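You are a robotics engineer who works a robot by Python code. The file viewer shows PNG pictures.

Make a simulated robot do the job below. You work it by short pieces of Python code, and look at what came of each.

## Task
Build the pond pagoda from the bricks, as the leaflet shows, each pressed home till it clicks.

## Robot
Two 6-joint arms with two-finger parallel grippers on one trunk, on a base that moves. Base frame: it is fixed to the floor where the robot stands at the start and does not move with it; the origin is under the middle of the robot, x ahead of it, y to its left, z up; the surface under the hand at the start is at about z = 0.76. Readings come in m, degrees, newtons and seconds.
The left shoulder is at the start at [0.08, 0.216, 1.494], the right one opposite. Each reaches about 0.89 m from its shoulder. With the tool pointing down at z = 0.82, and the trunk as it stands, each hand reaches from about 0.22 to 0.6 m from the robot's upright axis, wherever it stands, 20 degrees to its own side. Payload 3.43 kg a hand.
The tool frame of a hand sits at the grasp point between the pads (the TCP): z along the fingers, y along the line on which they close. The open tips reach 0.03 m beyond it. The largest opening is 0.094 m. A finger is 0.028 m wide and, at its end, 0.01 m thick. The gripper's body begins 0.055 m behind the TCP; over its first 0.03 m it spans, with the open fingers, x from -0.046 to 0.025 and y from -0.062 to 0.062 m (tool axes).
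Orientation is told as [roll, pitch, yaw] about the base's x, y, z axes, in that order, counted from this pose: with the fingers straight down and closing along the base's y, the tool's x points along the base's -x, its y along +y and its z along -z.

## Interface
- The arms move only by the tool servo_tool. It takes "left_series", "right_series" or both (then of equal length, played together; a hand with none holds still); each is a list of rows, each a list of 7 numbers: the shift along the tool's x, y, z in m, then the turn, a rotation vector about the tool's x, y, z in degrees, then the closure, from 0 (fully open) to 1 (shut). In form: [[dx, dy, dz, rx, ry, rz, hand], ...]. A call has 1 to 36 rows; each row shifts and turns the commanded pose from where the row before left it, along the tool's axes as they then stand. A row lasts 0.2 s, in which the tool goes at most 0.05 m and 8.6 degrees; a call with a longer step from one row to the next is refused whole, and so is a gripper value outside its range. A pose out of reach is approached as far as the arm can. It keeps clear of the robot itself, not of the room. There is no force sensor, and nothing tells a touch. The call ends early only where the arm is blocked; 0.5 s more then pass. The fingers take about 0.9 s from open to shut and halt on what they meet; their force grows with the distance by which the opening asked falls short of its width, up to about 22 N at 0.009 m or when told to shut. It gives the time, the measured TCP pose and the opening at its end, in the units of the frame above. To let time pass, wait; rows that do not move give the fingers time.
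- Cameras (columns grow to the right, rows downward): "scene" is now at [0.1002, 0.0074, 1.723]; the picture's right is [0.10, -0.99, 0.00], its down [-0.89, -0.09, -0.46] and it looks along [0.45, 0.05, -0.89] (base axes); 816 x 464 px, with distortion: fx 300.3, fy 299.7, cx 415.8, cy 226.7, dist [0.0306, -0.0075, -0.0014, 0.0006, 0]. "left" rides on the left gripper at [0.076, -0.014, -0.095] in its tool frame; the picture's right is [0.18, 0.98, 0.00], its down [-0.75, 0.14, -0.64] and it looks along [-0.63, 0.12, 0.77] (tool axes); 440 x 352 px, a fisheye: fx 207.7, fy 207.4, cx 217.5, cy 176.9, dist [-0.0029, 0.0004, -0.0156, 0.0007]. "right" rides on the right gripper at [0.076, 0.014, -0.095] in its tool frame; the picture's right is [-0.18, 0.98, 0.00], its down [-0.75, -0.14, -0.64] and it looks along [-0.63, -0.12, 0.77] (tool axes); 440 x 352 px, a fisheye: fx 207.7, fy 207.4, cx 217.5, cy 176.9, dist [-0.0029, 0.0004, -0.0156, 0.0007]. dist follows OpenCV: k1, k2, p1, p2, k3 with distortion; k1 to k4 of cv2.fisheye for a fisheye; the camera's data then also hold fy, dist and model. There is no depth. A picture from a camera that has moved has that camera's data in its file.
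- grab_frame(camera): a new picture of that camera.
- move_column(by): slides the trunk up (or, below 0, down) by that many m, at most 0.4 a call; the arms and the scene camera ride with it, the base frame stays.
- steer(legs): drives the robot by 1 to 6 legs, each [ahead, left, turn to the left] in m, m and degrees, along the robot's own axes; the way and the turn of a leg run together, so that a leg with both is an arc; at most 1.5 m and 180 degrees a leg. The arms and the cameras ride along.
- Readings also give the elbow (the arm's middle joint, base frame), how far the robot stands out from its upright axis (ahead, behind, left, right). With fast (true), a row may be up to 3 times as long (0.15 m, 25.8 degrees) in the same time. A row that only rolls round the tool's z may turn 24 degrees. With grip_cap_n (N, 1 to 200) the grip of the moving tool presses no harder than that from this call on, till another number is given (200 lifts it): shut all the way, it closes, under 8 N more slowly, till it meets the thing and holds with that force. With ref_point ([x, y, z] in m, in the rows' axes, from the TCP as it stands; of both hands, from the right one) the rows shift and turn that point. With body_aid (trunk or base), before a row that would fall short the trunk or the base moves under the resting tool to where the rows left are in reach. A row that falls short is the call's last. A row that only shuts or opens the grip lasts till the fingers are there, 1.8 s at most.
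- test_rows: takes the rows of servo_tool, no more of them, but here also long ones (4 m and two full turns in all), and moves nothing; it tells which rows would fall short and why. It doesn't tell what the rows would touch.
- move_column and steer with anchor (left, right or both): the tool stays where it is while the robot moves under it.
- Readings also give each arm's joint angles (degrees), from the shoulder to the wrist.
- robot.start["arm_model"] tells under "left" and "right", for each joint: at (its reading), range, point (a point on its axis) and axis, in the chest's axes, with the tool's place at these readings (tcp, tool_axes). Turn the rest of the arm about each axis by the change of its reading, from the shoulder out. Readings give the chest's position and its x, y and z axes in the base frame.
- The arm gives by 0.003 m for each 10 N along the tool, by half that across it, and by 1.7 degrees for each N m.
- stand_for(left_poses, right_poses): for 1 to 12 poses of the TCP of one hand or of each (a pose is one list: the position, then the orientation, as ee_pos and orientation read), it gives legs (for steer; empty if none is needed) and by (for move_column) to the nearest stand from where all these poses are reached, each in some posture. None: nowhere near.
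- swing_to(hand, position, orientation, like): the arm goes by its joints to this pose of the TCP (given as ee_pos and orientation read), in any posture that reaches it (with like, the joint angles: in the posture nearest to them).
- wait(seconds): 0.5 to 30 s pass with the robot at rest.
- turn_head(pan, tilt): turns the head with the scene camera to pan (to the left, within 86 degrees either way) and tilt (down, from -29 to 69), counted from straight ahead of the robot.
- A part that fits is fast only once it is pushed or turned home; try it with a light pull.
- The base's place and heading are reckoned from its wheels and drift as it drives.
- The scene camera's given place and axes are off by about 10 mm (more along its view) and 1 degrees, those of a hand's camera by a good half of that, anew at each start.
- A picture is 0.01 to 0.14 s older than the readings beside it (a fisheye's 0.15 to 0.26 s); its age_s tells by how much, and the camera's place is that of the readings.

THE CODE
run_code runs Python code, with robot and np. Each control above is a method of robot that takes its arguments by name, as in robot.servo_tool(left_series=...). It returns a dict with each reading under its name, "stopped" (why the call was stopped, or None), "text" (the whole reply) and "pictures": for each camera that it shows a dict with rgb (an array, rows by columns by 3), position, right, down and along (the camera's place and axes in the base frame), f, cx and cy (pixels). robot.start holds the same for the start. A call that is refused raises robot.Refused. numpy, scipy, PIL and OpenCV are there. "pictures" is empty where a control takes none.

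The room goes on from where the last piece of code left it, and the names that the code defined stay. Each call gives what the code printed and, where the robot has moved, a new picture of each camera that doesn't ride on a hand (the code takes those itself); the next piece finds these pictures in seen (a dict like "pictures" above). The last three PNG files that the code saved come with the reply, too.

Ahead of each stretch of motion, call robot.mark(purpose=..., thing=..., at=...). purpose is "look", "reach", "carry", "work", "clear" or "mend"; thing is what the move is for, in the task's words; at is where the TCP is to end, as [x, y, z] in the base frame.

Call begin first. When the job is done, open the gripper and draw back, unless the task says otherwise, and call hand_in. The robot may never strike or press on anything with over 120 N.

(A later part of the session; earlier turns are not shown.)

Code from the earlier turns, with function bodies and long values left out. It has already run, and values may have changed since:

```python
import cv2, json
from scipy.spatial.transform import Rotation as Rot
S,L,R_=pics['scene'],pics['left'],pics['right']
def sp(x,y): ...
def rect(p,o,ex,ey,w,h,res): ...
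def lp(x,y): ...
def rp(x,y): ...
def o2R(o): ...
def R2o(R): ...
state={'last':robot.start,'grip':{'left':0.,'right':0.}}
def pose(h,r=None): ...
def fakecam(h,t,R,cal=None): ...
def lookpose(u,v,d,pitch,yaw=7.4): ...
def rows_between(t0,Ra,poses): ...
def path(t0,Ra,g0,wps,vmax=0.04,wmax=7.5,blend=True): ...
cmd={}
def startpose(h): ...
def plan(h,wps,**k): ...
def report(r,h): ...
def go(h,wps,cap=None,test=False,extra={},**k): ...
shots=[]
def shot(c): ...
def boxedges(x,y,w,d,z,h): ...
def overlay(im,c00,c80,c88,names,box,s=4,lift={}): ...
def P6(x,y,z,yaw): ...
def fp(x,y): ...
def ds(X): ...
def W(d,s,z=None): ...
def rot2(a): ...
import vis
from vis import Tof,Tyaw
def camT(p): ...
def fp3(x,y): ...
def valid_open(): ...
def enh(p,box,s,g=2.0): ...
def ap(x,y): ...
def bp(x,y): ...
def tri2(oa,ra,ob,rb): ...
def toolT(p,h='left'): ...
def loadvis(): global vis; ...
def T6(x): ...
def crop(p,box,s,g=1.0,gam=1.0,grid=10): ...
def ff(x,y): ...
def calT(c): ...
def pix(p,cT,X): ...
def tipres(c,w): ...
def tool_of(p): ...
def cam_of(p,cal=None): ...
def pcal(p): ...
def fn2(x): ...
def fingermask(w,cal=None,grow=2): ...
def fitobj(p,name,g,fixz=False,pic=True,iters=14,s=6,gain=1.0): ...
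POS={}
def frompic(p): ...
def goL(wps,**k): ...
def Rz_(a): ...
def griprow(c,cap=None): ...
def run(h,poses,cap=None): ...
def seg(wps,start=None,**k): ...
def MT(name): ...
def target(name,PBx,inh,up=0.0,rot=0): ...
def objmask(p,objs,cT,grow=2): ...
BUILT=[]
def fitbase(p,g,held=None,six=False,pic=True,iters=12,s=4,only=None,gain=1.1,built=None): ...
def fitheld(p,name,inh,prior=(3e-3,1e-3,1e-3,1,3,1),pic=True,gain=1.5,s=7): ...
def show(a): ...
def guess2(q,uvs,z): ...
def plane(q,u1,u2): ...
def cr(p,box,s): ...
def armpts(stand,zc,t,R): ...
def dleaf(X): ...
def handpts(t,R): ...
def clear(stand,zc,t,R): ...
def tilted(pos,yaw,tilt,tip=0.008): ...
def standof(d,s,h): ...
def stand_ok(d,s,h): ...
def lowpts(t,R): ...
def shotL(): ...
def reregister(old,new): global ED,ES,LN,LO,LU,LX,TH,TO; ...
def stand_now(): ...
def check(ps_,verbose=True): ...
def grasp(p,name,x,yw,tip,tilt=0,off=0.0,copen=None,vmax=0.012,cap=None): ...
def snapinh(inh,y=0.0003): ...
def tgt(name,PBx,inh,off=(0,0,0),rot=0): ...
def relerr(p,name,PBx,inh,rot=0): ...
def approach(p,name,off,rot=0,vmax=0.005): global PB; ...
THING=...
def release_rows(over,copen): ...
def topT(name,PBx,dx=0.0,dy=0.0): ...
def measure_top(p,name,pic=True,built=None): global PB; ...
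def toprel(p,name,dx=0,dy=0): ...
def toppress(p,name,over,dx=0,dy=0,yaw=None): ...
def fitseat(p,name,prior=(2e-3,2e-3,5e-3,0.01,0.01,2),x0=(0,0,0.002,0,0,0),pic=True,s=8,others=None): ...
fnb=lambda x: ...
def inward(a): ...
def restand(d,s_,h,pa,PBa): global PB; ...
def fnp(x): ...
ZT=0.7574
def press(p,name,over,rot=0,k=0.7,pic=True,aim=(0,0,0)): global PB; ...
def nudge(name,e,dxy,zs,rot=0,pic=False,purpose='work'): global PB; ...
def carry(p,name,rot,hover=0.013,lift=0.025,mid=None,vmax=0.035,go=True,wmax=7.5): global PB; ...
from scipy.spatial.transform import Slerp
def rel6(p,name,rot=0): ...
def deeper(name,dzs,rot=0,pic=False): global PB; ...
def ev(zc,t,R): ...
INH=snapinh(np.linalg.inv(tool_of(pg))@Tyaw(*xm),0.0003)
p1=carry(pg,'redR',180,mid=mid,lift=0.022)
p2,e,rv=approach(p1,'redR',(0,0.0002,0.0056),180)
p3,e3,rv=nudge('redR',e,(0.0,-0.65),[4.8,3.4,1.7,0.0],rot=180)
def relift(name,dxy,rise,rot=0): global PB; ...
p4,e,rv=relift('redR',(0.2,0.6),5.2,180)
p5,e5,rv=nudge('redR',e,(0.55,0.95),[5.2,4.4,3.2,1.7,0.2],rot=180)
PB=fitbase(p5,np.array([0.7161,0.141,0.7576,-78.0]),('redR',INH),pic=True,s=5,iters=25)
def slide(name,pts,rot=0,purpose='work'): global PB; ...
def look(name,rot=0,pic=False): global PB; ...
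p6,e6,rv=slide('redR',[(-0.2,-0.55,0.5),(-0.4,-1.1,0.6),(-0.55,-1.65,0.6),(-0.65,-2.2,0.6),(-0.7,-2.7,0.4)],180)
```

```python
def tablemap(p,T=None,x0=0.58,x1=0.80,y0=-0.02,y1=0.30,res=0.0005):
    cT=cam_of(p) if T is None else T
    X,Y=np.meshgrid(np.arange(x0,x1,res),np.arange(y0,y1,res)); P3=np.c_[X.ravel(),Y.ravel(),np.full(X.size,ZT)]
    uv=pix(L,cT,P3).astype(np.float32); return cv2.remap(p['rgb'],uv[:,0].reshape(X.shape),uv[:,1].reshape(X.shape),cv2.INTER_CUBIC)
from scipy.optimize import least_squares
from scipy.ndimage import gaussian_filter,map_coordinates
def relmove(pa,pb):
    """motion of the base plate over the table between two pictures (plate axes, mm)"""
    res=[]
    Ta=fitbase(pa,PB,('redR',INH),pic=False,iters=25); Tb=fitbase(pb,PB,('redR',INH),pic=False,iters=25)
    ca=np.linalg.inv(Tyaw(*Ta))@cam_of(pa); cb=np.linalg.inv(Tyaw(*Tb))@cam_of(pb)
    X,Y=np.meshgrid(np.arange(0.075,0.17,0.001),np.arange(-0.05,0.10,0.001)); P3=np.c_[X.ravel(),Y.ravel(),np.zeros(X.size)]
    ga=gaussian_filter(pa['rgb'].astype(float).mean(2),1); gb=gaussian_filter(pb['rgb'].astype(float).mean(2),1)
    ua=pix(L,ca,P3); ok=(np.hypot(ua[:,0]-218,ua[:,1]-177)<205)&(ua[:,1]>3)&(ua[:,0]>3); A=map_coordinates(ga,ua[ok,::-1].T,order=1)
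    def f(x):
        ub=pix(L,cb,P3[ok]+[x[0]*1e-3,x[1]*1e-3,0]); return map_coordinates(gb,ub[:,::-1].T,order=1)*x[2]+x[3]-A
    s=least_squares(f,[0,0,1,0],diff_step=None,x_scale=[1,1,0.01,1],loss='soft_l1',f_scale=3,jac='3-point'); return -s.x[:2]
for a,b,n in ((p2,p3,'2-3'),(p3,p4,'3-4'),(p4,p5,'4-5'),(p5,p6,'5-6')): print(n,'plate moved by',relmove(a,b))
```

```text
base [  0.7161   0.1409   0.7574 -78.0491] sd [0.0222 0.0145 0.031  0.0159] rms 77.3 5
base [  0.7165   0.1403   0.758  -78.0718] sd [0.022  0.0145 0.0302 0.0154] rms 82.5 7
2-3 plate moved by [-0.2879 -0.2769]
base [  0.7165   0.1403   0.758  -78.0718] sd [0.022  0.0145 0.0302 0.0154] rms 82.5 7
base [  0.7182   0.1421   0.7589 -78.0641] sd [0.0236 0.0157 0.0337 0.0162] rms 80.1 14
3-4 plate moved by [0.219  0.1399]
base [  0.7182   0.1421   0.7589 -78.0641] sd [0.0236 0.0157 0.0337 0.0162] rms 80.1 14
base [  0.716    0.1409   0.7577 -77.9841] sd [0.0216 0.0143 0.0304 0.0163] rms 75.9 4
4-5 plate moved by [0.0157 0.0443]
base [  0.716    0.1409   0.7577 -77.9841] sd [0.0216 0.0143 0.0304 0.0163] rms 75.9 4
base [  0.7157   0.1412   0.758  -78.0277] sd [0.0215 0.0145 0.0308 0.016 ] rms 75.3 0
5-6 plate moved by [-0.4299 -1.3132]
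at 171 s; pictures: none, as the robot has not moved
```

```python
for i,p in enumerate(shots[-42:]):
    T=tool_of(p); print(len(shots)-42+i,p['cam'],p['read']['clock'],T[:3,3],p['read']['left_gripper_width'])
```

```text
41 left 85.6 [0.7005 0.164  0.8506] 0.0044
42 left 87.7 [0.6997 0.1655 0.839 ] 0.0049
43 left 88.7 [0.6997 0.1654 0.839 ] 0.0049
44 left 91.1 [0.6266 0.1481 0.8748] 0.0544
45 left 97.3 [0.6381 0.1355 0.875 ] 0.0544
46 left 101.6 [0.6422 0.1296 0.8734] 0.0544
47 left 104.0 [0.5248 0.1511 0.8198] 0.0521
48 left 106.0 [0.5248 0.1501 0.7913] 0.031
49 left 108.6 [0.6551 0.1786 0.8102] 0.031
50 left 108.6 [0.6551 0.1786 0.8102] 0.031
51 left 110.0 [0.6568 0.1786 0.8038] 0.031
52 left 111.4 [0.6569 0.1797 0.802 ] 0.031
53 left 112.8 [0.6571 0.1785 0.8025] 0.031
54 left 114.3 [0.6573 0.1795 0.8014] 0.031
55 left 115.5 [0.6571 0.1801 0.8003] 0.031
56 left 118.7 [0.6585 0.1819 0.8135] 0.0057
57 left 120.7 [0.6595 0.1791 0.8069] 0.0057
58 left 123.9 [0.4559 0.0571 0.8155] 0.0497
59 left 126.0 [0.4566 0.0597 0.7918] 0.0309
60 left 126.5 [0.4566 0.0597 0.7918] 0.0309
61 left 130.9 [0.7159 0.1429 0.8488] 0.0309
62 left 132.3 [0.7134 0.1389 0.8418] 0.0309
63 left 133.8 [0.7148 0.1381 0.8386] 0.0309
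64 left 135.3 [0.7151 0.139  0.836 ] 0.0309
65 left 140.0 [0.5289 0.0355 0.8233] 0.0378
66 left 141.8 [0.5347 0.0366 0.7964] 0.0144
67 left 142.3 [0.5346 0.0366 0.7964] 0.0144
68 left 144.9 [0.6491 0.1848 0.82  ] 0.0146
69 left 146.1 [0.6477 0.1818 0.8159] 0.0146
70 left 147.7 [0.6479 0.1818 0.8095] 0.0146
71 left 148.8 [0.6479 0.182  0.8088] 0.0146
72 left 154.1 [0.6516 0.1832 0.863 ] 0.0494
73 left 157.1 [0.86   0.0093 0.8348] 0.0494
74 left 159.5 [ 0.8604 -0.0001  0.7965] 0.0309
75 left 160.0 [ 0.8604 -0.0002  0.7966] 0.0309
76 left 163.8 [0.7105 0.1221 0.86  ] 0.0309
77 left 165.2 [0.7128 0.1238 0.8543] 0.0309
78 left 166.7 [0.7122 0.1236 0.8523] 0.0309
79 left 167.7 [0.7139 0.125  0.8551] 0.0309
80 left 167.7 [0.7139 0.125  0.8551] 0.0309
81 left 169.4 [0.7132 0.1232 0.8519] 0.0309
82 left 171.0 [0.7127 0.1235 0.8522] 0.0309
at 171 s; pictures: none, as the robot has not moved
```

```python
def relmove2(pa,pb,built,regs,z=0.0):
    res=[]; Ts=[]
    for p in (pa,pb):
        cT=cam_of(p); V=fingermask(p['read']['left_gripper_width'])
        # hide the held part generously
        TT=tool_of(p); box=np.array([[sx*0.04,sy*0.018,zz] for sx in(-1,1) for sy in(-1,1) for zz in(0.015,0.042)]) if built[1] is None else built[1]
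        o=np.zeros_like(V); cv2.fillConvexPoly(o,cv2.convexHull(np.round(pix(L,cT,box@TT[:3,:3].T+TT[:3,3])).astype(np.int32)),1); V=V*(1-o)
        fn=lambda x:([('base',Tyaw(*x))]+[(n,Tyaw(*x)@MT(n)) for n in built[0]],cT)
        f=vis.fit(p,fn,built[2],[2e-4,2e-4,4e-4,0.2],valid=V,iters=30,sig=0.7); Ts.append(f['x'])
    ca=np.linalg.inv(Tyaw(*Ts[0]))@cam_of(pa); cb=np.linalg.inv(Tyaw(*Ts[1]))@cam_of(pb)
    X,Y=np.meshgrid(np.arange(-0.2,0.2,0.002),np.arange(-0.2,0.2,0.002)); P3=np.c_[X.ravel(),Y.ravel(),np.zeros(X.size)]
    P3=P3[regs(P3[:,0],P3[:,1])]
    ga=gaussian_filter(pa['rgb'].astype(float).mean(2),1); gb=gaussian_filter(pb['rgb'].astype(float).mean(2),1)
    Vm=fingermask(pa['read']['left_gripper_width'],grow=6); Vm=cv2.erode(Vm,np.ones((7,7),np.uint8))
    ua=pix(L,ca,P3); ok=(ua[:,0]>4)&(ua[:,0]<435)&(ua[:,1]>4)&(ua[:,1]<347); ok[ok]=Vm[ua[ok,1].astype(int),ua[ok,0].astype(int)]>0
    A=map_coordinates(ga,ua[ok,::-1].T,order=1)
    def f(x):
        Q=P3[ok].copy(); Q[:,:2]=Q[:,:2]@rot2(x[4]).T+x[:2]*1e-3
        ub=pix(L,cb,Q); return map_coordinates(gb,ub[:,::-1].T,order=1)*x[2]+x[3]-A
    s=least_squares(f,[0,0,1,0,0],x_scale=[1,1,0.01,1,0.3],loss='soft_l1',f_scale=3,jac='3-point')
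    ta=(np.linalg.inv(Tyaw(*Ts[0]))@tool_of(pa))[:3,3]; tb=(np.linalg.inv(Tyaw(*Ts[1]))@tool_of(pb))[:3,3]
    at=-s.x[:2]+(rot2(-s.x[4])@ta[:2]-ta[:2])*1e3
    print('  plate moved under the tool by',at.round(2),'turn',round(-s.x[4],2),'| tool rel. plate changed',((tb-ta)*1e3).round(2),'| tool moved',(at+(tb-ta)[:2]*1e3).round(2),ok.sum())
reg=lambda x,y:((np.abs(x)>0.075)|(np.abs(y)>0.075))&(x>-0.13)&(x<0.13)&(y<0.1)
bg=np.array([[sx*0.019,sy*0.018,zz] for sx in(-1,1) for sy in(-1,1) for zz in(0.022,0.037)])
B3=['slope','g1','g2']
for a,b in ((50,51),(51,52),(52,53),(53,54),(54,55)):
    print('green',a,b); relmove2(shots[a],shots[b],(B3,bg,[0.7145,0.1425,0.757,-77.9]),reg)
for a,b in ((61,62),(62,63),(63,64)):
    print('brown',a,b); relmove2(shots[a],shots[b],(B3+['green'],None,[0.7144,0.140,0.7566,-77.9]),reg)
bp=np.array([[sx*0.011,sy*0.01,zz] for sx in(-1,1) for sy in(-1,1) for zz in(0.015,0.041)])
for a,b in ((68,69),(69,70),(70,71)):
    print('pink',a,b); relmove2(shots[a],shots[b],(B3+['green','brown'],bp,[0.7146,0.1388,0.757,-77.8]),reg)
```

```text
green 50 51
  plate moved under the tool by [-0.25 -0.07] turn 0.02 | tool rel. plate changed [-0.68  2.34 -7.13] | tool moved [-0.93  2.27] 6636
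green 51 52
  plate moved under the tool by [-0.15  0.01] turn -0.05 | tool rel. plate changed [-0.89  0.02 -2.04] | tool moved [-1.04  0.03] 6252
green 52 53
  plate moved under the tool by [0.32 0.13] turn 0.01 | tool rel. plate changed [ 1.08 -0.06  0.94] | tool moved [1.39 0.08] 6133
green 53 54
  plate moved under the tool by [-0.71  0.46] turn -0.28 | tool rel. plate changed [ 0.06 -1.11 -1.79] | tool moved [-0.64 -0.66] 6196
green 54 55
  plate moved under the tool by [ 0.   -0.09] turn 0.03 | tool rel. plate changed [-0.1   0.12 -0.95] | tool moved [-0.1   0.03] 6154
brown 61 62
  plate moved under the tool by [0.27 0.03] turn -0.13 | tool rel. plate changed [ 2.97 -2.13 -7.23] | tool moved [ 3.24 -2.1 ] 9356
brown 62 63
  plate moved under the tool by [0.37 0.51] turn -0.18 | tool rel. plate changed [ 0.5   0.66 -2.85] | tool moved [0.86 1.17] 9085
brown 63 64
  plate moved under the tool by [0.17 0.16] turn -0.09 | tool rel. plate changed [ 0.01 -0.2  -3.17] | tool moved [ 0.18 -0.04] 8995
pink 68 69
  plate moved under the tool by [-0.22  0.34] turn 0.0 | tool rel. plate changed [ 2.   -2.06 -4.45] | tool moved [ 1.78 -1.73] 8441
pink 69 70
  plate moved under the tool by [-0.3  -0.17] turn -0.11 | tool rel. plate changed [ 0.19  0.76 -6.17] | tool moved [-0.11  0.58] 8282
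pink 70 71
  plate moved under the tool by [-0.1   0.02] turn -0.0 | tool rel. plate changed [ 0.07 -0.16 -1.04] | tool moved [-0.03 -0.13] 8059
at 171 s; pictures: none, as the robot has not moved
```

```python
p7,e,rv=slide('redR',[(0,0,3.2),(0.3,0,5.6),(0.4,0,4.6)],180,purpose='mend')
```

```text
left [0.7102 0.1242 0.8547] [0.0, -25.5, 11.8] w 0.0309 J [0.8, 3.1, 0.0, 104.4, 1.5, -82.1, -3.1] chest [0.2437, -0.2185, 1.3381] stopped None t 171.7
  err mm [-0.9063  1.2974  2.0835] deg [-0.0562  0.2675 -0.1151]
base [  0.716    0.1411   0.7581 -78.3469] rms 81.2 7
  offset from seat mm [0.05 0.48 5.57] deg [-0.27 -0.08  0.12]
at 172 s; pictures: scene
```

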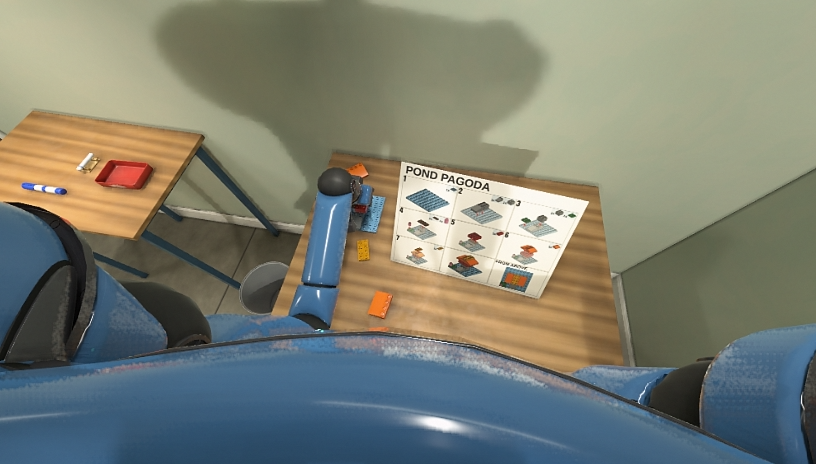

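```python
def nudge(name,e,dxy,zs,rot=0,pic=False,purpose='work'):
    return slide(name,[(dxy[0],dxy[1],z-e[2]*1e3) for z in zs],rot,purpose)
p8,e8,rv=nudge('redR',e,(0.2,-0.5),[4.6,3.4,2.0,0.6],rot=180)
```

```text
left [0.7106 0.1226 0.8522] [0.1, -25.9, 11.9] w 0.0309 J [0.6, 2.9, 0.0, 104.1, 1.3, -81.2, -3.0] chest [0.2415, -0.2179, 1.3394] stopped None t 173.3
  err mm [-0.057  -0.0057  4.5543] deg [ 0.1142 -0.1054  0.0285]
base [  0.715    0.1408   0.7575 -78.1542] rms 80.5 7
  offset from seat mm [0.87 0.28 3.73] deg [0.12 0.09 0.08]
at 174 s; pictures: scene
```

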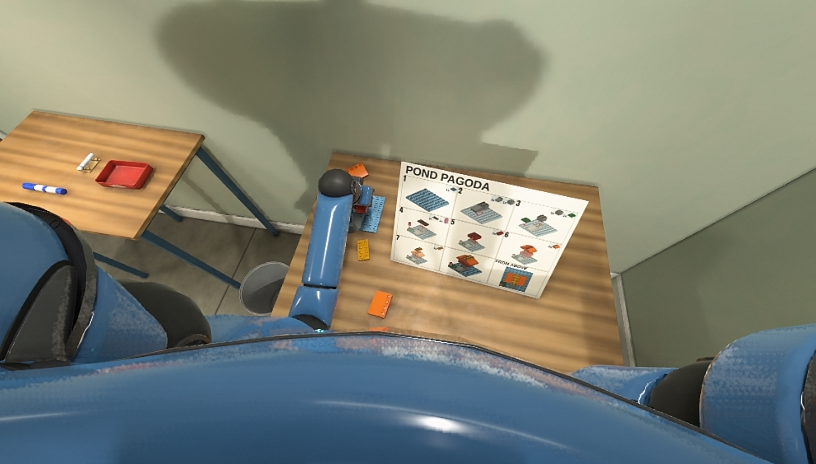

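```python
p9,e9,rv=slide('redR',[(-0.2,0,3.4),(-0.8,0,5.0),(-0.6,0,4.2),(-0.55,0,3.0),(-0.55,0,1.5),(-0.55,0,0.0)],180,purpose='mend')
```

```text
left [0.711  0.1258 0.8515] [-0.1, -25.7, 11.9] w 0.0309 J [0.9, 3.0, 0.0, 103.9, 1.6, -81.2, -3.2] chest [0.2418, -0.218, 1.3393] stopped None t 175.2
  err mm [0.4559 2.656  3.8543] deg [-0.1033  0.0531 -0.0585]
base [  0.7155   0.1419   0.7575 -78.3465] rms 80.5 7
  offset from seat mm [0.09 0.46 2.62] deg [-0.06 -0.07  0.14]
at 176 s; pictures: scene
```

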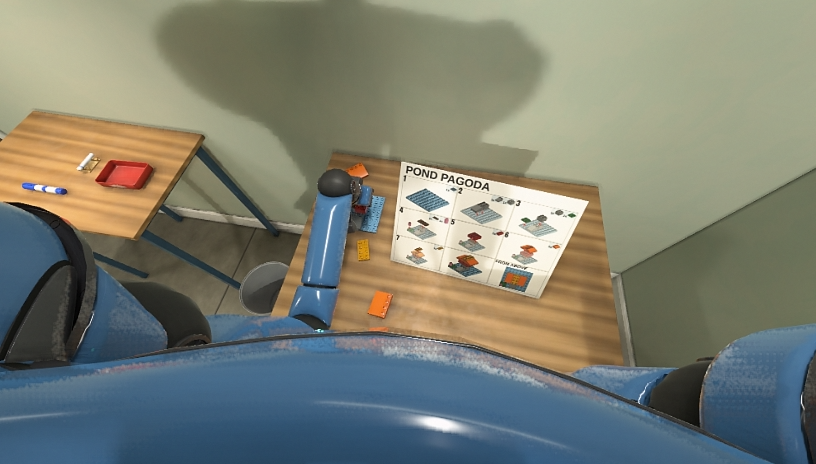

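```python
p10,e10,rv=slide('redR',[(0,0.5,-2.5),(0,1.0,-5),(0,1.4,-7),(0,1.6,-8.5)],180)
h2=fitheld(p10,'redR',INH,prior=(3e-3,1e-3,3e-3,1,2,1),pic=False)
show(np.hstack([crop(p,(140,170,260,260),7,1.6,0.9) for p in (p9,p10)]))
```

```text
left [0.7111 0.1255 0.8478] [0.1, -25.9, 11.8] w 0.0309 J [0.8, 3.0, 0.0, 103.0, 1.4, -80.3, -3.2] chest [0.2405, -0.2211, 1.3384] stopped None t 176.7
  err mm [-1.0111  2.0328  8.6543] deg [ 0.1141 -0.1055 -0.0715]
base [  0.716    0.1423   0.7574 -78.3125] rms 76.6 5
  offset from seat mm [ 0.17  0.5  -0.46] deg [0.15 0.09 0.17]
held redR d [-0.6102 -0.0456  0.7313  0.7874 -0.1014  0.3281] sd [0.088  0.0681 0.1326 0.1637 0.1119 0.084 ] pos [ 9.1898  0.3044 39.8313] rms 41.7 11
at 177 s; pictures: scene, v114.png
```

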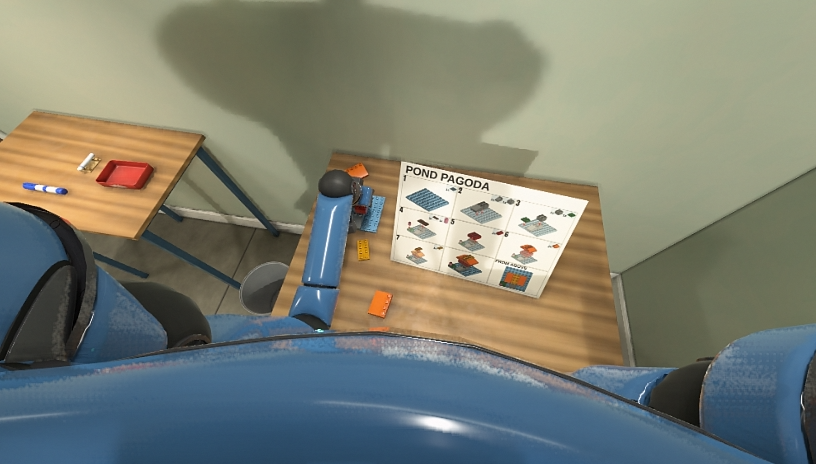

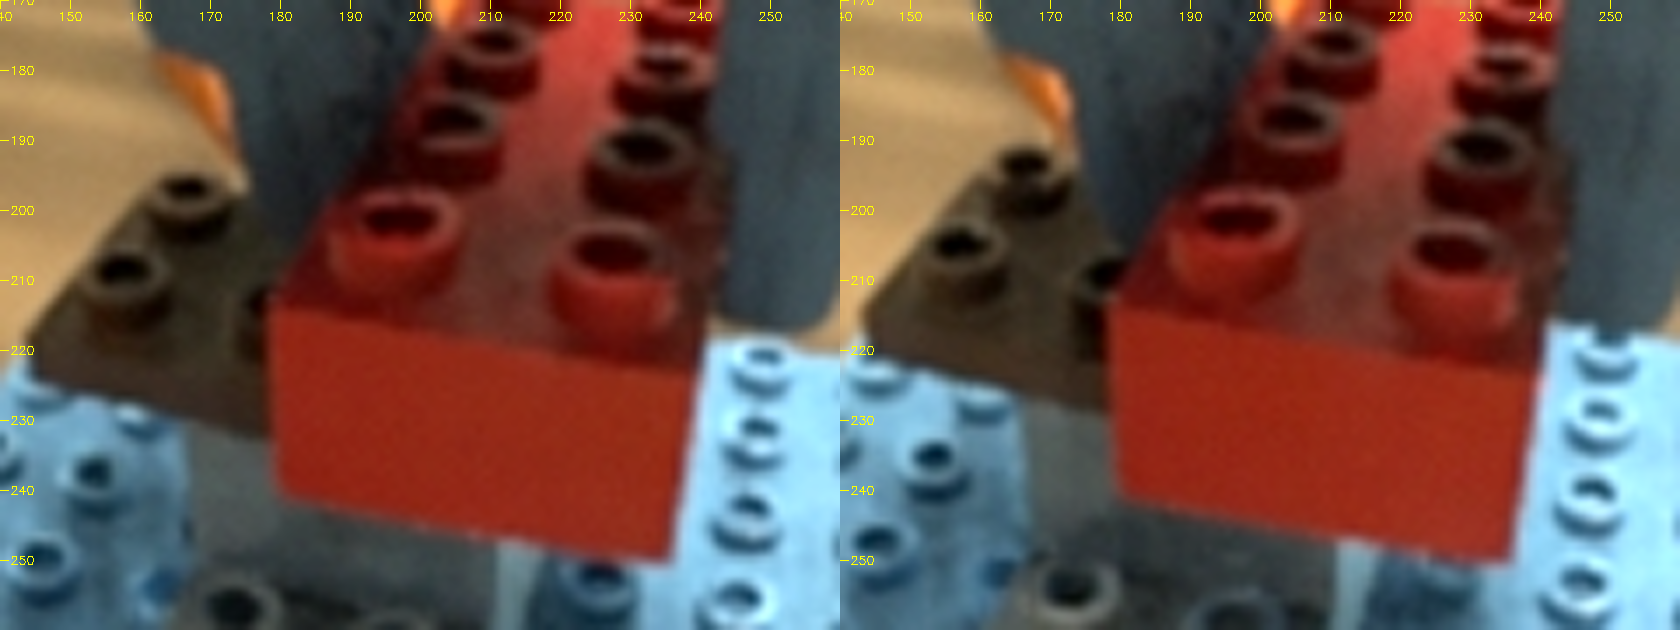

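```python
BUILT.append('redR')
st,zc=stand_now(); print(zc)
pr=np.array([0.4278,0.146,0.7574,38.85])
for tl in (0,-4,-8,-12):
    g,Rg=tilted(pr,pr[3],tl,0.006); print(tl,'grasp',ev(zc,g,Rg),'| up',ev(zc,g+[0,0,0.035],Rg))
    inh=np.linalg.inv(Tof(g,Rg))@Tyaw(*pr)
    for rot in (0,180):
        t_,R_=tgt('redL',PB,inh,(0,0,0.03),rot); print('     place',rot,R2o(R_)[2].round(0),t_[2].round(3),ev(zc,t_,R_))
po=np.array([0.4732,-0.0399,0.7574,183.4])
for yw in (93.4,-86.6):
  for tl in (0,8,-8):
    g,Rg=tilted(po[:2]+rot2(po[3])@[0,0.008],yw,tl,0.006); print('or2',yw,tl,'grasp',ev(zc,g,Rg),'| up',ev(zc,g+[0,0,0.035],Rg))
    inh=np.linalg.inv(Tof(g,Rg))@Tyaw(*po)
    t_,R_=tgt('orL',PB,inh,(0,0,0.013),0); print('     place',R2o(R_)[2].round(0),t_[2].round(3),ev(zc,t_,R_))
p1o=POS['or1']
for tl in (0,4,8):
    g,Rg=tilted(p1o[:2]+rot2(p1o[3])@[0,0.008],p1o[3]+90,tl,0.006); print('or1',tl,'grasp',ev(zc,g,Rg),'| up',ev(zc,g+[0,0,0.035],Rg))
    inh=np.linalg.inv(Tof(g,Rg))@Tyaw(*p1o)
    t_,R_=tgt('orR',PB,inh,(0,0,0.026),0); print('     place',R2o(R_)[2].round(0),t_[2].round(3),ev(zc,t_,R_))
```

```text
1.3383
0 grasp leaf 0.191 wall 0.451 j1 26 j2 -23 j4 121 j6 98 in 0.046 | up leaf 0.195 wall 0.451 j1 26 j2 -22 j4 127 j6 105 in 0.045
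     place 0 -78.0 0.875 leaf 0.112 wall 0.172 j1 4 j2 20 j4 89 j6 109 in -0.012
     place 180 102.0 0.875 leaf 0.061 wall 0.172 j1 4 j2 20 j4 89 j6 109 in -0.012
-4 grasp leaf 0.191 wall 0.442 j1 26 j2 -20 j4 119 j6 103 in 0.039 | up leaf 0.195 wall 0.442 j1 26 j2 -19 j4 125 j6 110 in 0.037
     place 0 -78.0 0.875 leaf 0.103 wall 0.172 j1 2 j2 20 j4 89 j6 109 in -0.006
     place 180 102.0 0.875 leaf 0.071 wall 0.172 j1 6 j2 21 j4 88 j6 109 in -0.018
-8 grasp leaf 0.191 wall 0.433 j1 26 j2 -17 j4 117 j6 108 in 0.032 | up leaf 0.195 wall 0.433 j1 26 j2 -17 j4 123 j6 114 in 0.030
     place 0 -78.0 0.876 leaf 0.094 wall 0.173 j1 0 j2 20 j4 89 j6 109 in -0.001
     place 180 102.0 0.876 leaf 0.077 wall 0.172 j1 8 j2 21 j4 87 j6 110 in -0.023
-12 grasp leaf 0.191 wall 0.419 j1 26 j2 -15 j4 115 j6 112 in 0.024 | up leaf 0.195 wall 0.419 j1 26 j2 -14 j4 120 j6 118 in 0.023
     place 0 -78.0 0.877 leaf 0.084 wall 0.173 j1 -2 j2 20 j4 89 j6 108 in 0.005
     place 180 102.0 0.877 leaf 0.085 wall 0.171 j1 10 j2 22 j4 86 j6 110 in -0.029
or2 93.4 0 grasp leaf 0.085 wall 0.450 j1 -29 j2 -22 j4 121 j6 98 in -0.050 | up leaf 0.094 wall 0.450 j1 -29 j2 -22 j4 127 j6 105 in -0.049
     place 102.0 0.877 leaf 0.061 wall 0.172 j1 4 j2 20 j4 89 j6 109 in -0.012
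or2 93.4 8 grasp leaf 0.085 wall 0.452 j1 -37 j2 -20 j4 119 j6 102 in -0.055 | up leaf 0.095 wall 0.452 j1 -37 j2 -20 j4 125 j6 109 in -0.053
     place 102.0 0.878 leaf 0.043 wall 0.173 j1 0 j2 20 j4 90 j6 109 in -0.001
or2 93.4 -8 grasp leaf 0.085 wall 0.446 j1 -21 j2 -24 j4 121 j6 96 in -0.039 | up leaf 0.094 wall 0.446 j1 -21 j2 -23 j4 127 j6 103 in -0.038
     place 102.0 0.878 leaf 0.077 wall 0.172 j1 8 j2 21 j4 88 j6 110 in -0.023
or2 -86.6 0 grasp leaf 0.085 wall 0.450 j1 -29 j2 -22 j4 121 j6 98 in -0.050 | up leaf 0.094 wall 0.450 j1 -29 j2 -22 j4 127 j6 105 in -0.049
     place -78.0 0.877 leaf 0.112 wall 0.172 j1 4 j2 20 j4 89 j6 109 in -0.012
or2 -86.6 8 grasp leaf 0.085 wall 0.446 j1 -21 j2 -24 j4 121 j6 96 in -0.039 | up leaf 0.094 wall 0.446 j1 -21 j2 -23 j4 127 j6 103 in -0.038
     place -78.0 0.878 leaf 0.125 wall 0.172 j1 8 j2 21 j4 88 j6 110 in -0.023
or2 -86.6 -8 grasp leaf 0.085 wall 0.452 j1 -37 j2 -20 j4 119 j6 102 in -0.055 | up leaf 0.095 wall 0.452 j1 -37 j2 -20 j4 125 j6 109 in -0.053
     place -78.0 0.878 leaf 0.094 wall 0.173 j1 0 j2 20 j4 90 j6 109 in -0.001
or1 0 grasp out | up out
     place 102.0 0.89 leaf 0.030 wall 0.173 j1 0 j2 20 j4 91 j6 112 in -0.001
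or1 4 grasp out | up leaf 0.143 wall 0.027 j1 6 j2 55 j4 19 j6 70 in -0.032
     place 102.0 0.891 leaf 0.020 wall 0.173 j1 -2 j2 20 j4 91 j6 112 in 0.005
or1 8 grasp out | up leaf 0.131 wall 0.032 j1 5 j2 47 j4 35 j6 75 in -0.025
     place 102.0 0.891 leaf 0.011 wall 0.174 j1 -4 j2 20 j4 91 j6 112 in 0.010
at 177 s; pictures: none, as the robot has not moved
```

```python
for z in (1.32,1.30,1.28,1.26,1.24):
  for tl in (0,3,6):
    g,Rg=tilted(p1o[:2]+rot2(p1o[3])@[0,0.008],p1o[3]+90,tl,0.006); print(z,tl,'grasp',ev(z,g,Rg),'| up',ev(z,g+[0,0,0.035],Rg))
print(ds(p1o[:2]))
```

```text
1.32 0 grasp out | up out
1.32 3 grasp out | up leaf 0.141 wall 0.026 j1 6 j2 52 j4 28 j6 77 in -0.033
1.32 6 grasp out | up leaf 0.133 wall 0.030 j1 5 j2 48 j4 37 j6 79 in -0.028
1.3 0 grasp out | up leaf 0.146 wall 0.023 j1 7 j2 55 j4 26 j6 81 in -0.037
1.3 3 grasp out | up leaf 0.138 wall 0.026 j1 6 j2 50 j4 36 j6 83 in -0.032
1.3 6 grasp leaf 0.130 wall 0.030 j1 5 j2 49 j4 31 j6 75 in -0.028 | up leaf 0.132 wall 0.030 j1 5 j2 46 j4 43 j6 84 in -0.027
1.28 0 grasp out | up leaf 0.143 wall 0.023 j1 7 j2 53 j4 34 j6 87 in -0.036
1.28 3 grasp leaf 0.135 wall 0.026 j1 6 j2 51 j4 30 j6 79 in -0.032 | up leaf 0.136 wall 0.026 j1 6 j2 49 j4 42 j6 88 in -0.031
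1.28 6 grasp leaf 0.128 wall 0.030 j1 5 j2 47 j4 38 j6 80 in -0.028 | up leaf 0.130 wall 0.030 j1 5 j2 46 j4 47 j6 88 in -0.027
1.26 0 grasp leaf 0.140 wall 0.023 j1 7 j2 54 j4 28 j6 82 in -0.037 | up leaf 0.141 wall 0.023 j1 7 j2 52 j4 40 j6 91 in -0.036
1.26 3 grasp leaf 0.133 wall 0.026 j1 6 j2 49 j4 37 j6 84 in -0.032 | up leaf 0.135 wall 0.026 j1 6 j2 48 j4 46 j6 92 in -0.031
1.26 6 grasp leaf 0.127 wall 0.030 j1 5 j2 46 j4 44 j6 85 in -0.027 | up leaf 0.129 wall 0.030 j1 5 j2 46 j4 51 j6 92 in -0.027
1.24 0 grasp leaf 0.137 wall 0.023 j1 7 j2 52 j4 36 j6 88 in -0.036 | up leaf 0.139 wall 0.023 j1 7 j2 51 j4 44 j6 95 in -0.036
1.24 3 grasp leaf 0.131 wall 0.026 j1 6 j2 49 j4 43 j6 89 in -0.031 | up leaf 0.133 wall 0.026 j1 6 j2 48 j4 50 j6 95 in -0.031
1.24 6 grasp leaf 0.125 wall 0.030 j1 5 j2 46 j4 48 j6 89 in -0.027 | up leaf 0.127 wall 0.030 j1 5 j2 46 j4 54 j6 95 in -0.027
[[0.5348 0.1117]]
at 177 s; pictures: none, as the robot has not moved
```

```python
t0,R=cmd['left']; Rb=Tyaw(*PB)[:3,:3]; t1=t0+Rb@[0,-0.0016,0.0084]; c0=0.55; c=0.14
TL=-7.5
g,Rg=tilted(pr[:2]+rot2(pr[3])@[0.002,0],pr[3],TL,0.005); hov=g+[0,0,0.028]
back=t1+[0,0,0.012]-0.022*R[:,2]
ps0=[(t0+Rb@[0,-0.0009,0.0046],R,1),(t1,R,1),(t1,R,c0),(t1+[0,0,0.005]-0.004*R[:,2],R,c0),(back,R,c0)]
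ps1=seg([(np.array([0.62,0.125,0.868]),o2R([0,-14,20]),0.4),(np.array([0.50,0.14,0.845]),o2R([0,1,33]),c),(hov,Rg,c)],start=ps0[-1],vmax=0.035)
for t,Rr,_ in ps0+ps1: print(t,R2o(Rr).round(0),ev(zc,t,Rr))
if check(ps0+ps1):
    robot.mark(purpose='clear',thing=THING['redR'],at=[float(v) for v in back])
    run('left',ps0)
    robot.mark(purpose='reach',thing=THING['redL'],at=[float(v) for v in g])
    run('left',ps1); ph=shotL()
    xb=fitobj(ph,'redL',pr,fixz=True,gain=1.2,iters=20)
    xf=fitobj(ph,'redL',xb,fixz=False,pic=False)
    show(crop(ph,(0,0,440,352),3,1.2,grid=0))
```

```text
[0.7112 0.1233 0.8437] [  0. -26.  12.] leaf 0.072 wall 0.206 j1 1 j2 3 j4 103 j6 80 in -0.001
[0.7105 0.1231 0.8475] [  0. -26.  12.] leaf 0.072 wall 0.206 j1 1 j2 3 j4 103 j6 81 in -0.001
[0.7105 0.1231 0.8475] [  0. -26.  12.] leaf 0.072 wall 0.206 j1 1 j2 3 j4 103 j6 81 in -0.001
[0.7088 0.1228 0.8561] [  0. -26.  12.] leaf 0.071 wall 0.208 j1 1 j2 3 j4 105 j6 82 in -0.001
[0.7012 0.1212 0.8794] [  0. -26.  12.] leaf 0.072 wall 0.216 j1 1 j2 3 j4 110 j6 86 in -0.001
[0.6823 0.1221 0.8767] [ -0. -23.  14.] leaf 0.078 wall 0.236 j1 1 j2 1 j4 111 j6 90 in -0.001
[0.648  0.1237 0.8719] [ -0. -18.  17.] leaf 0.088 wall 0.267 j1 3 j2 -1 j4 114 j6 95 in -0.001
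[0.6139 0.1258 0.8668] [ -0. -13.  21.] leaf 0.094 wall 0.293 j1 4 j2 -3 j4 117 j6 100 in -0.001
[0.5801 0.13   0.8603] [-0. -9. 24.] leaf 0.107 wall 0.318 j1 7 j2 -6 j4 119 j6 104 in 0.000
[0.5463 0.1342 0.8539] [-0. -5. 28.] leaf 0.125 wall 0.345 j1 10 j2 -8 j4 120 j6 107 in 0.003
[0.5125 0.1384 0.8474] [-0. -1. 32.] leaf 0.143 wall 0.371 j1 14 j2 -11 j4 121 j6 110 in 0.008
[0.4795 0.1429 0.838 ] [-0.  3. 35.] leaf 0.162 wall 0.396 j1 18 j2 -13 j4 122 j6 111 in 0.015
[0.447  0.1476 0.827 ] [-0.  6. 38.] leaf 0.183 wall 0.421 j1 23 j2 -16 j4 122 j6 112 in 0.025
[0.4324 0.1497 0.822 ] [-0.  8. 39.] leaf 0.193 wall 0.433 j1 26 j2 -17 j4 122 j6 112 in 0.030
14 rows {'leaf': 0.071, 'wall': 0.206, 'j4': 102.524, 'j6': 112.116, 'j1': 25.785} every row is in reach
left [0.7013 0.1209 0.881 ] [0.0, -25.8, 11.9] w 0.0419 J [0.6, 2.3, 0.0, 110.1, 1.3, -86.6, -2.8] chest [0.2414, -0.2181, 1.3384] stopped None t 179.2
  err mm [ 0.1155 -0.2681  1.6428] deg [ 0.0055 -0.0261 -0.0151]
left [0.4338 0.1493 0.8242] [-0.1, 7.6, 38.9] w 0.0812 J [25.6, -17.2, 0.0, 121.9, -0.1, -112.3, -1.0] chest [0.2413, -0.2181, 1.3384] stopped None t 181.5
  err mm [ 1.3928 -0.4109  2.2293] deg [-0.1399  0.0156  0.0631]
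redL [ 0.4276  0.1444  0.7574 38.7438] sd [0.0284 0.0307 0.01   0.074 ] rms 11.6 4
redL [ 0.4277  0.1446  0.7568 38.7932] sd [0.0415 0.0466 0.1266 0.0718] rms 11.7 2
at 182 s; pictures: scene, v115.png, v116.png
```

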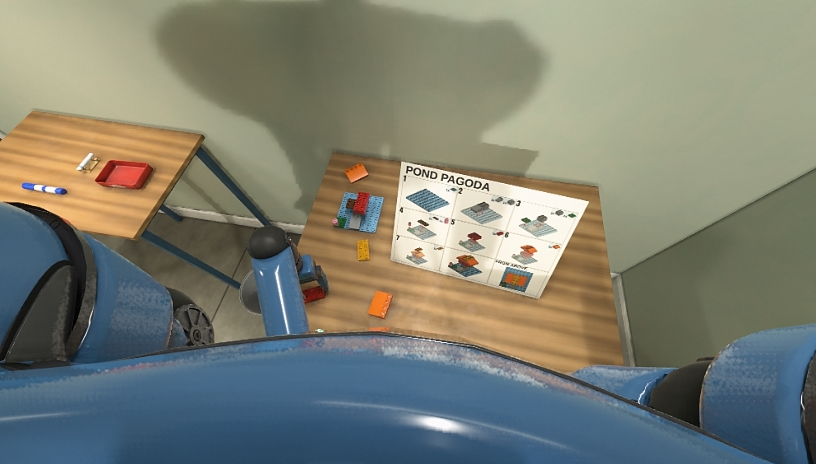

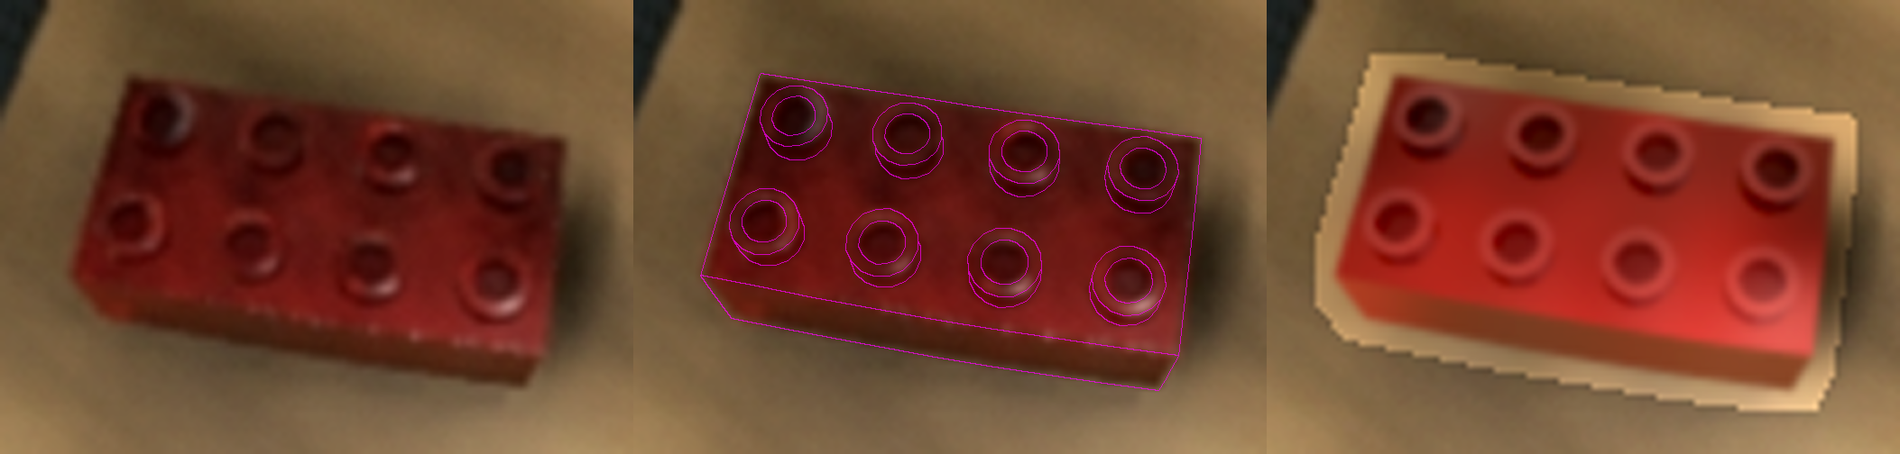

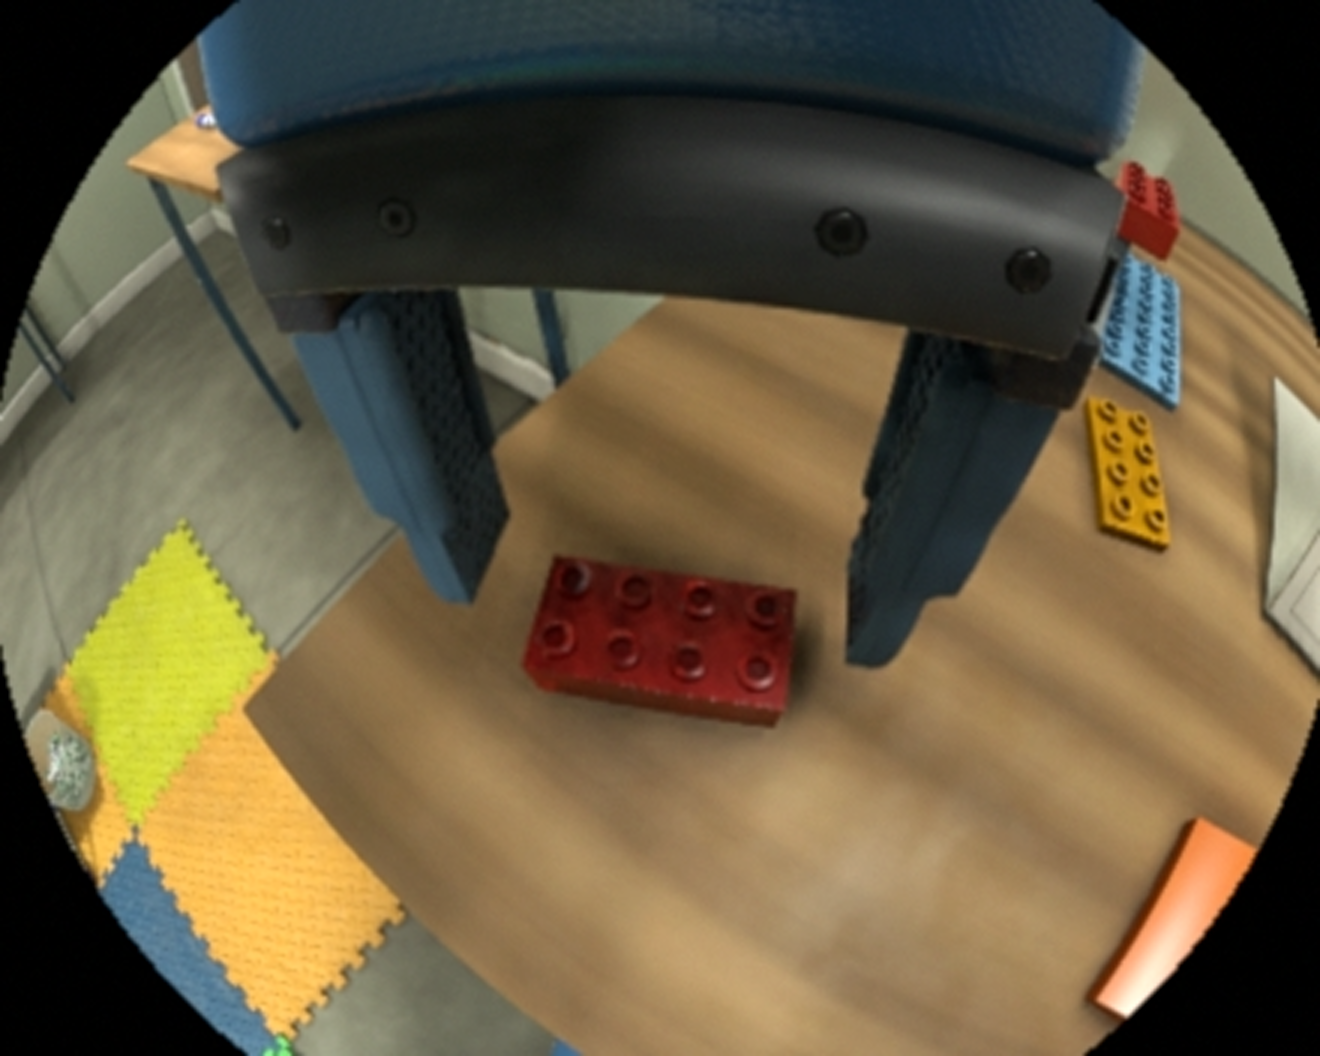

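```python
pg,inh=grasp(ph,'redL',xb,xb[3],0.0055,tilt=TL,off=0.002)
pg=shotL(); xx=fitobj(pg,'redL',np.r_[(tool_of(pg)@inh)[:2,3],ZT,xb[3]],fixz=True,gain=1.3,pic=False,iters=20); xf=fitobj(pg,'redL',xx,gain=1.3)
for x_ in (xx,xf): print((np.linalg.inv(tool_of(pg))@Tyaw(*x_))[:3,3]*1e3)
print(R2o(tool_of(pg)[:3,:3]))
```

```text
5 rows {'leaf': 0.19, 'wall': 0.432, 'j4': 117.327, 'j6': 111.475, 'j1': 25.093} every row is in reach
left [0.4311 0.1495 0.7943] [-0.1, 7.7, 38.8] w 0.063 J [25.6, -17.9, 0.0, 117.1, -0.2, -106.9, -1.1] chest [0.2412, -0.2182, 1.3384] stopped None t 184.3
  err mm [-1.1309  1.4174 -0.1707] deg [-0.2025  0.0939  0.0694]
tool [0.432  0.1494 0.7943] aim [0.4322 0.1481 0.7945]
redL [ 0.4269  0.1457  0.7574 38.7904] sd [0.0314 0.0345 0.01   0.0752] rms 22.9 13
in hand mm [ 1.2104  0.3382 37.3882]
redL [ 0.4269  0.1457  0.7574 38.878 ] sd [0.0324 0.0343 0.01   0.0726] rms 23.4 19
redL [ 0.4273  0.1462  0.7562 38.8847] sd [0.046  0.0521 0.1244 0.0737] rms 23.3 11
[ 1.2154  0.342  37.3859]
[ 0.5467  0.4728 38.461 ]
[-0.0189  7.6606 38.8083]
at 185 s; pictures: scene, v117.png, v118.png
```

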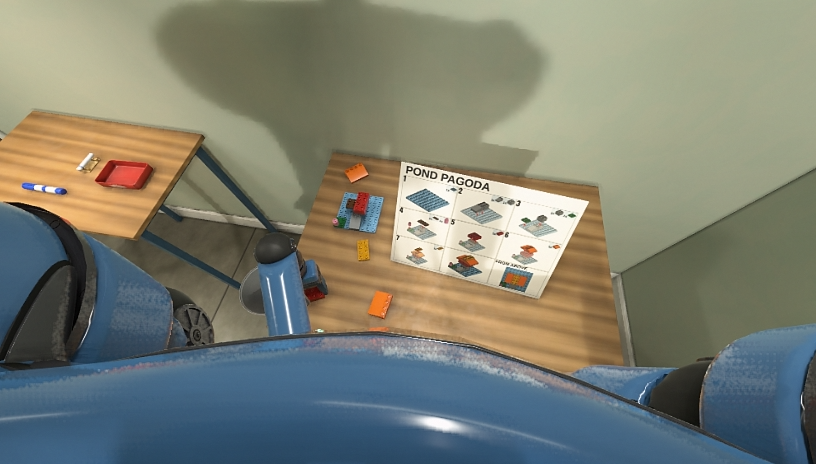

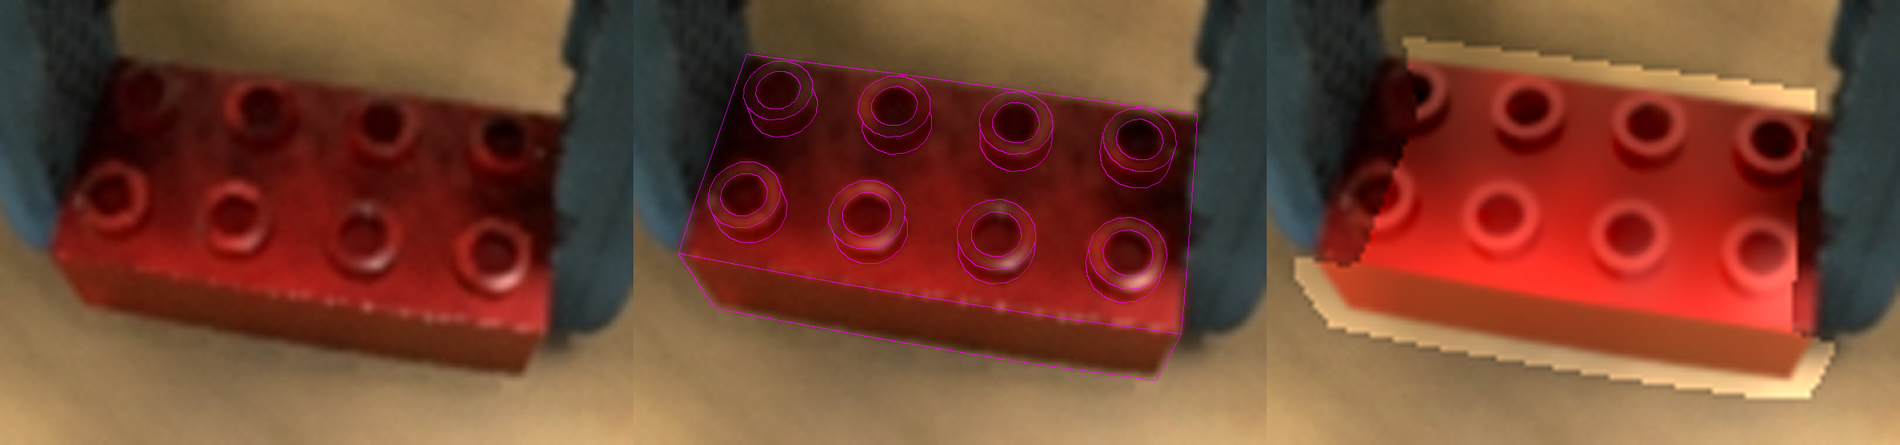

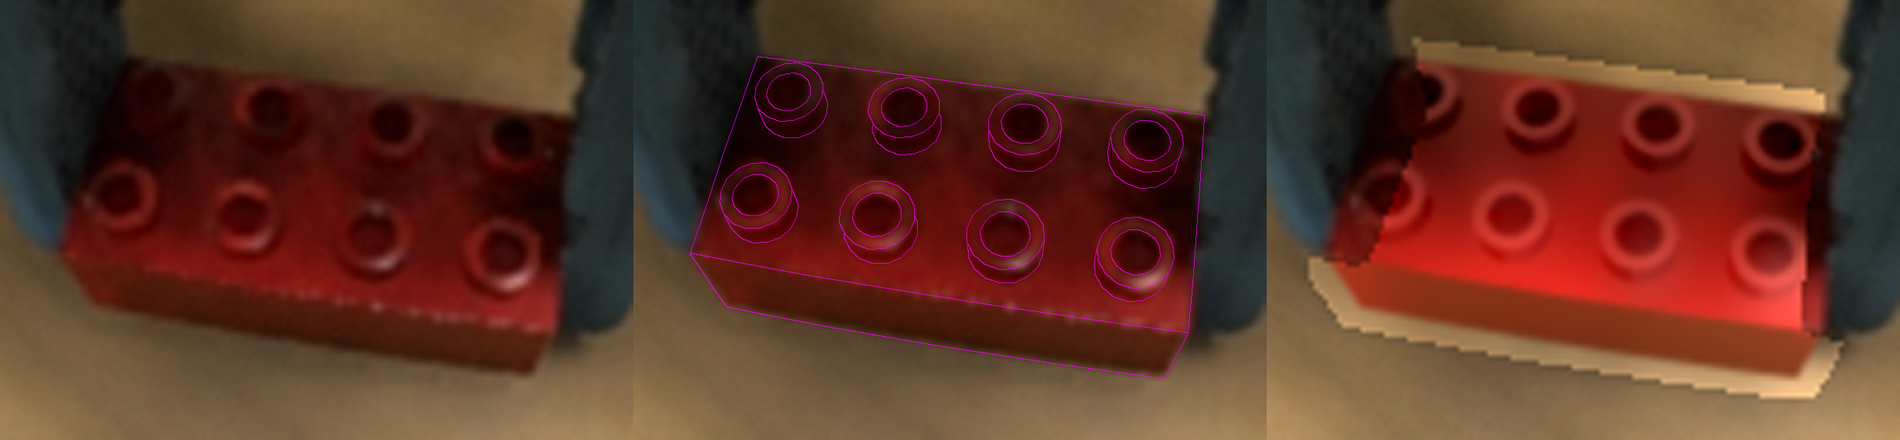

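```python
inh=np.linalg.inv(tool_of(pg))@Tyaw(*xx); inh[:3,3]=[0.0011,0.0003,0.03755]; INH=snapinh(inh,0.0003); print(INH)
def carry2(p,name,rot,off,mids,lift=0.022,vmax=0.035,go=True):
    global PB
    frompic(p); t0,R0=cmd['left']; t,R=tgt(name,PB,INH,off,rot); ts,_=tgt(name,PB,INH,(0,0,0),rot)
    sl=Slerp([0,1],Rot.from_matrix([R0,R]))
    wps=[(t0+[0,0,lift],R0,1)]+[(np.asarray(q,float),sl(f).as_matrix(),1) for q,f in mids]+[(t,R,1)]
    ps_=[(t0+[0,0,0.005],R0,1)]; ps_+=seg(wps,start=ps_[-1],vmax=vmax)
    ok=check(ps_); print(t,R2o(R))
    if not go:
        for tt,Rr,_ in ps_: print(tt,R2o(Rr).round(0),ev(stand_now()[1],tt,Rr))
    if not(ok and go): return None
    robot.mark(purpose='carry',thing=THING[name],at=[float(v) for v in ts])
    run('left',ps_); state.pop('lastrel',None); return look(name,rot,pic=True)
ROT=180
tm,_=tgt('redL',PB,INH,(-0.032,-0.018,0.02),180); print(tm)
mids=[((0.53,0.175,0.853),0.45),(tm,1.0)]
carry2(pg,'redL',180,(-0.010,0,0.012),mids,go=False)
```

```text
[[-0.9911  0.      0.1333  0.0011]
 [-0.      1.      0.      0.0003]
 [-0.1333 -0.     -0.9911  0.0376]
 [ 0.      0.      0.      1.    ]]
[0.6877 0.1917 0.8657]
12 rows {'leaf': 0.091, 'wall': 0.171, 'j4': 84.712, 'j6': 117.626, 'j1': 25.402} left hand would fall short: row 5, 6 (row 5: joint 5 at its end (1 is at the shoulder); short by 0.02 m and 5.0 degrees; another posture of the arm reaches the last pose; with body_aid the robot looks for a place from which the rows are in reach)
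[0.7098 0.1738 0.8577] [ -0.       7.6606 101.6875]
[0.432  0.1494 0.7993] [-0.  8. 39.] leaf 0.191 wall 0.433 j1 26 j2 -17 j4 118 j6 108 in 0.032
[0.4332 0.1497 0.8168] [-0.  8. 39.] leaf 0.192 wall 0.432 j1 26 j2 -17 j4 121 j6 111 in 0.030
[0.4585 0.1563 0.8262] [-0.  8. 46.] leaf 0.182 wall 0.406 j1 24 j2 -13 j4 119 j6 114 in 0.018
[0.4837 0.1629 0.8357] [-0.  8. 54.] leaf 0.173 wall 0.382 j1 23 j2 -9 j4 117 j6 116 in 0.007
[0.5089 0.1695 0.8451] [-0.  8. 61.] leaf 0.168 wall 0.355 j1 21 j2 -5 j4 115 j6 117 in -0.002
[0.5355 0.1756 0.8534] [-0.  8. 68.] leaf 0.167 wall 0.328 j1 20 j2 -1 j4 112 j6 118 in -0.011
[0.5687 0.1791 0.8561] [-0.  8. 76.] leaf 0.143 wall 0.295 j1 18 j2 3 j4 108 j6 117 in -0.018
[0.6019 0.1826 0.8588] [-0.  8. 83.] leaf 0.120 wall 0.264 j1 16 j2 8 j4 103 j6 115 in -0.024
[0.6352 0.1861 0.8614] [-0.  8. 90.] leaf 0.108 wall 0.234 j1 15 j2 12 j4 98 j6 113 in -0.029
[0.6684 0.1896 0.8641] [-0.  8. 97.] leaf 0.110 wall 0.205 j1 13 j2 17 j4 92 j6 111 in -0.032
[0.6983 0.183  0.8618] [  0.   8. 102.] leaf 0.099 wall 0.180 j1 11 j2 20 j4 87 j6 108 in -0.030
[0.7098 0.1738 0.8577] [  0.   8. 102.] leaf 0.091 wall 0.171 j1 9 j2 21 j4 84 j6 107 in -0.027
at 185 s; pictures: scene
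```

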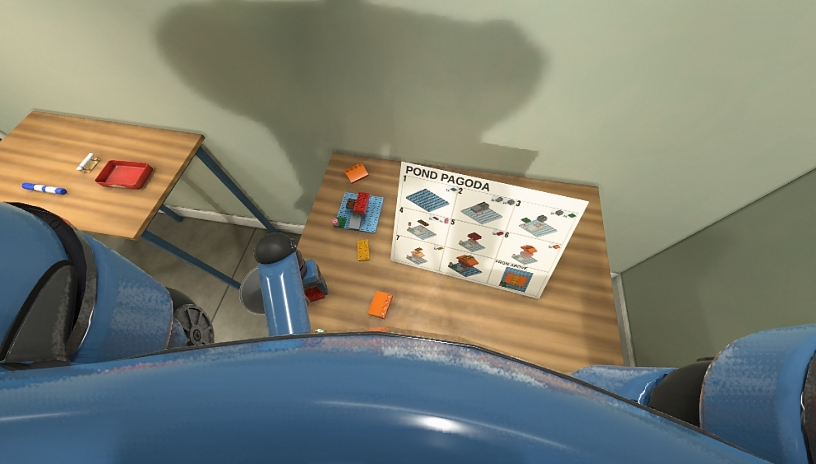

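```python
mids=[((0.52,0.175,0.828),0.5),((0.60,0.186,0.851),0.8),(tm,1.0)]
r_=carry2(pg,'redL',180,(-0.010,0,0.012),mids,lift=0.018)
if r_:
    p1,e,rv=r_; rel6(p1,'redL',180)
```

```text
13 rows {'leaf': 0.091, 'wall': 0.171, 'j4': 84.712, 'j6': 113.667, 'j1': 25.402} every row is in reach
[0.7098 0.1738 0.8577] [ -0.       7.6606 101.6875]
left [0.7078 0.1738 0.8574] [-0.2, 7.7, 101.8] w 0.063 J [9.4, 20.1, 0.0, 85.3, 7.9, -106.7, 80.2] chest [0.2411, -0.2181, 1.3384] stopped None t 187.9
  err mm [-1.9757  0.03   -0.2609] deg [ 0.0018 -0.2021  0.1392]
base [  0.7096   0.1448   0.756  -77.4773] rms 50.0 23
  offset from seat mm [-6.88  4.62 12.49] deg [ 0.1  -0.07 -0.76]
base [  0.7097   0.1449   0.7564 -77.5257   0.208    0.3284] sd [0.0188 0.0184 0.0535 0.0207 0.0257 0.033 ] rms 48.8 6
  six: offset from seat mm [-7.13  4.72 11.94] deg [-0.1  -0.4  -0.71]
at 188 s; pictures: scene, v119.png
```

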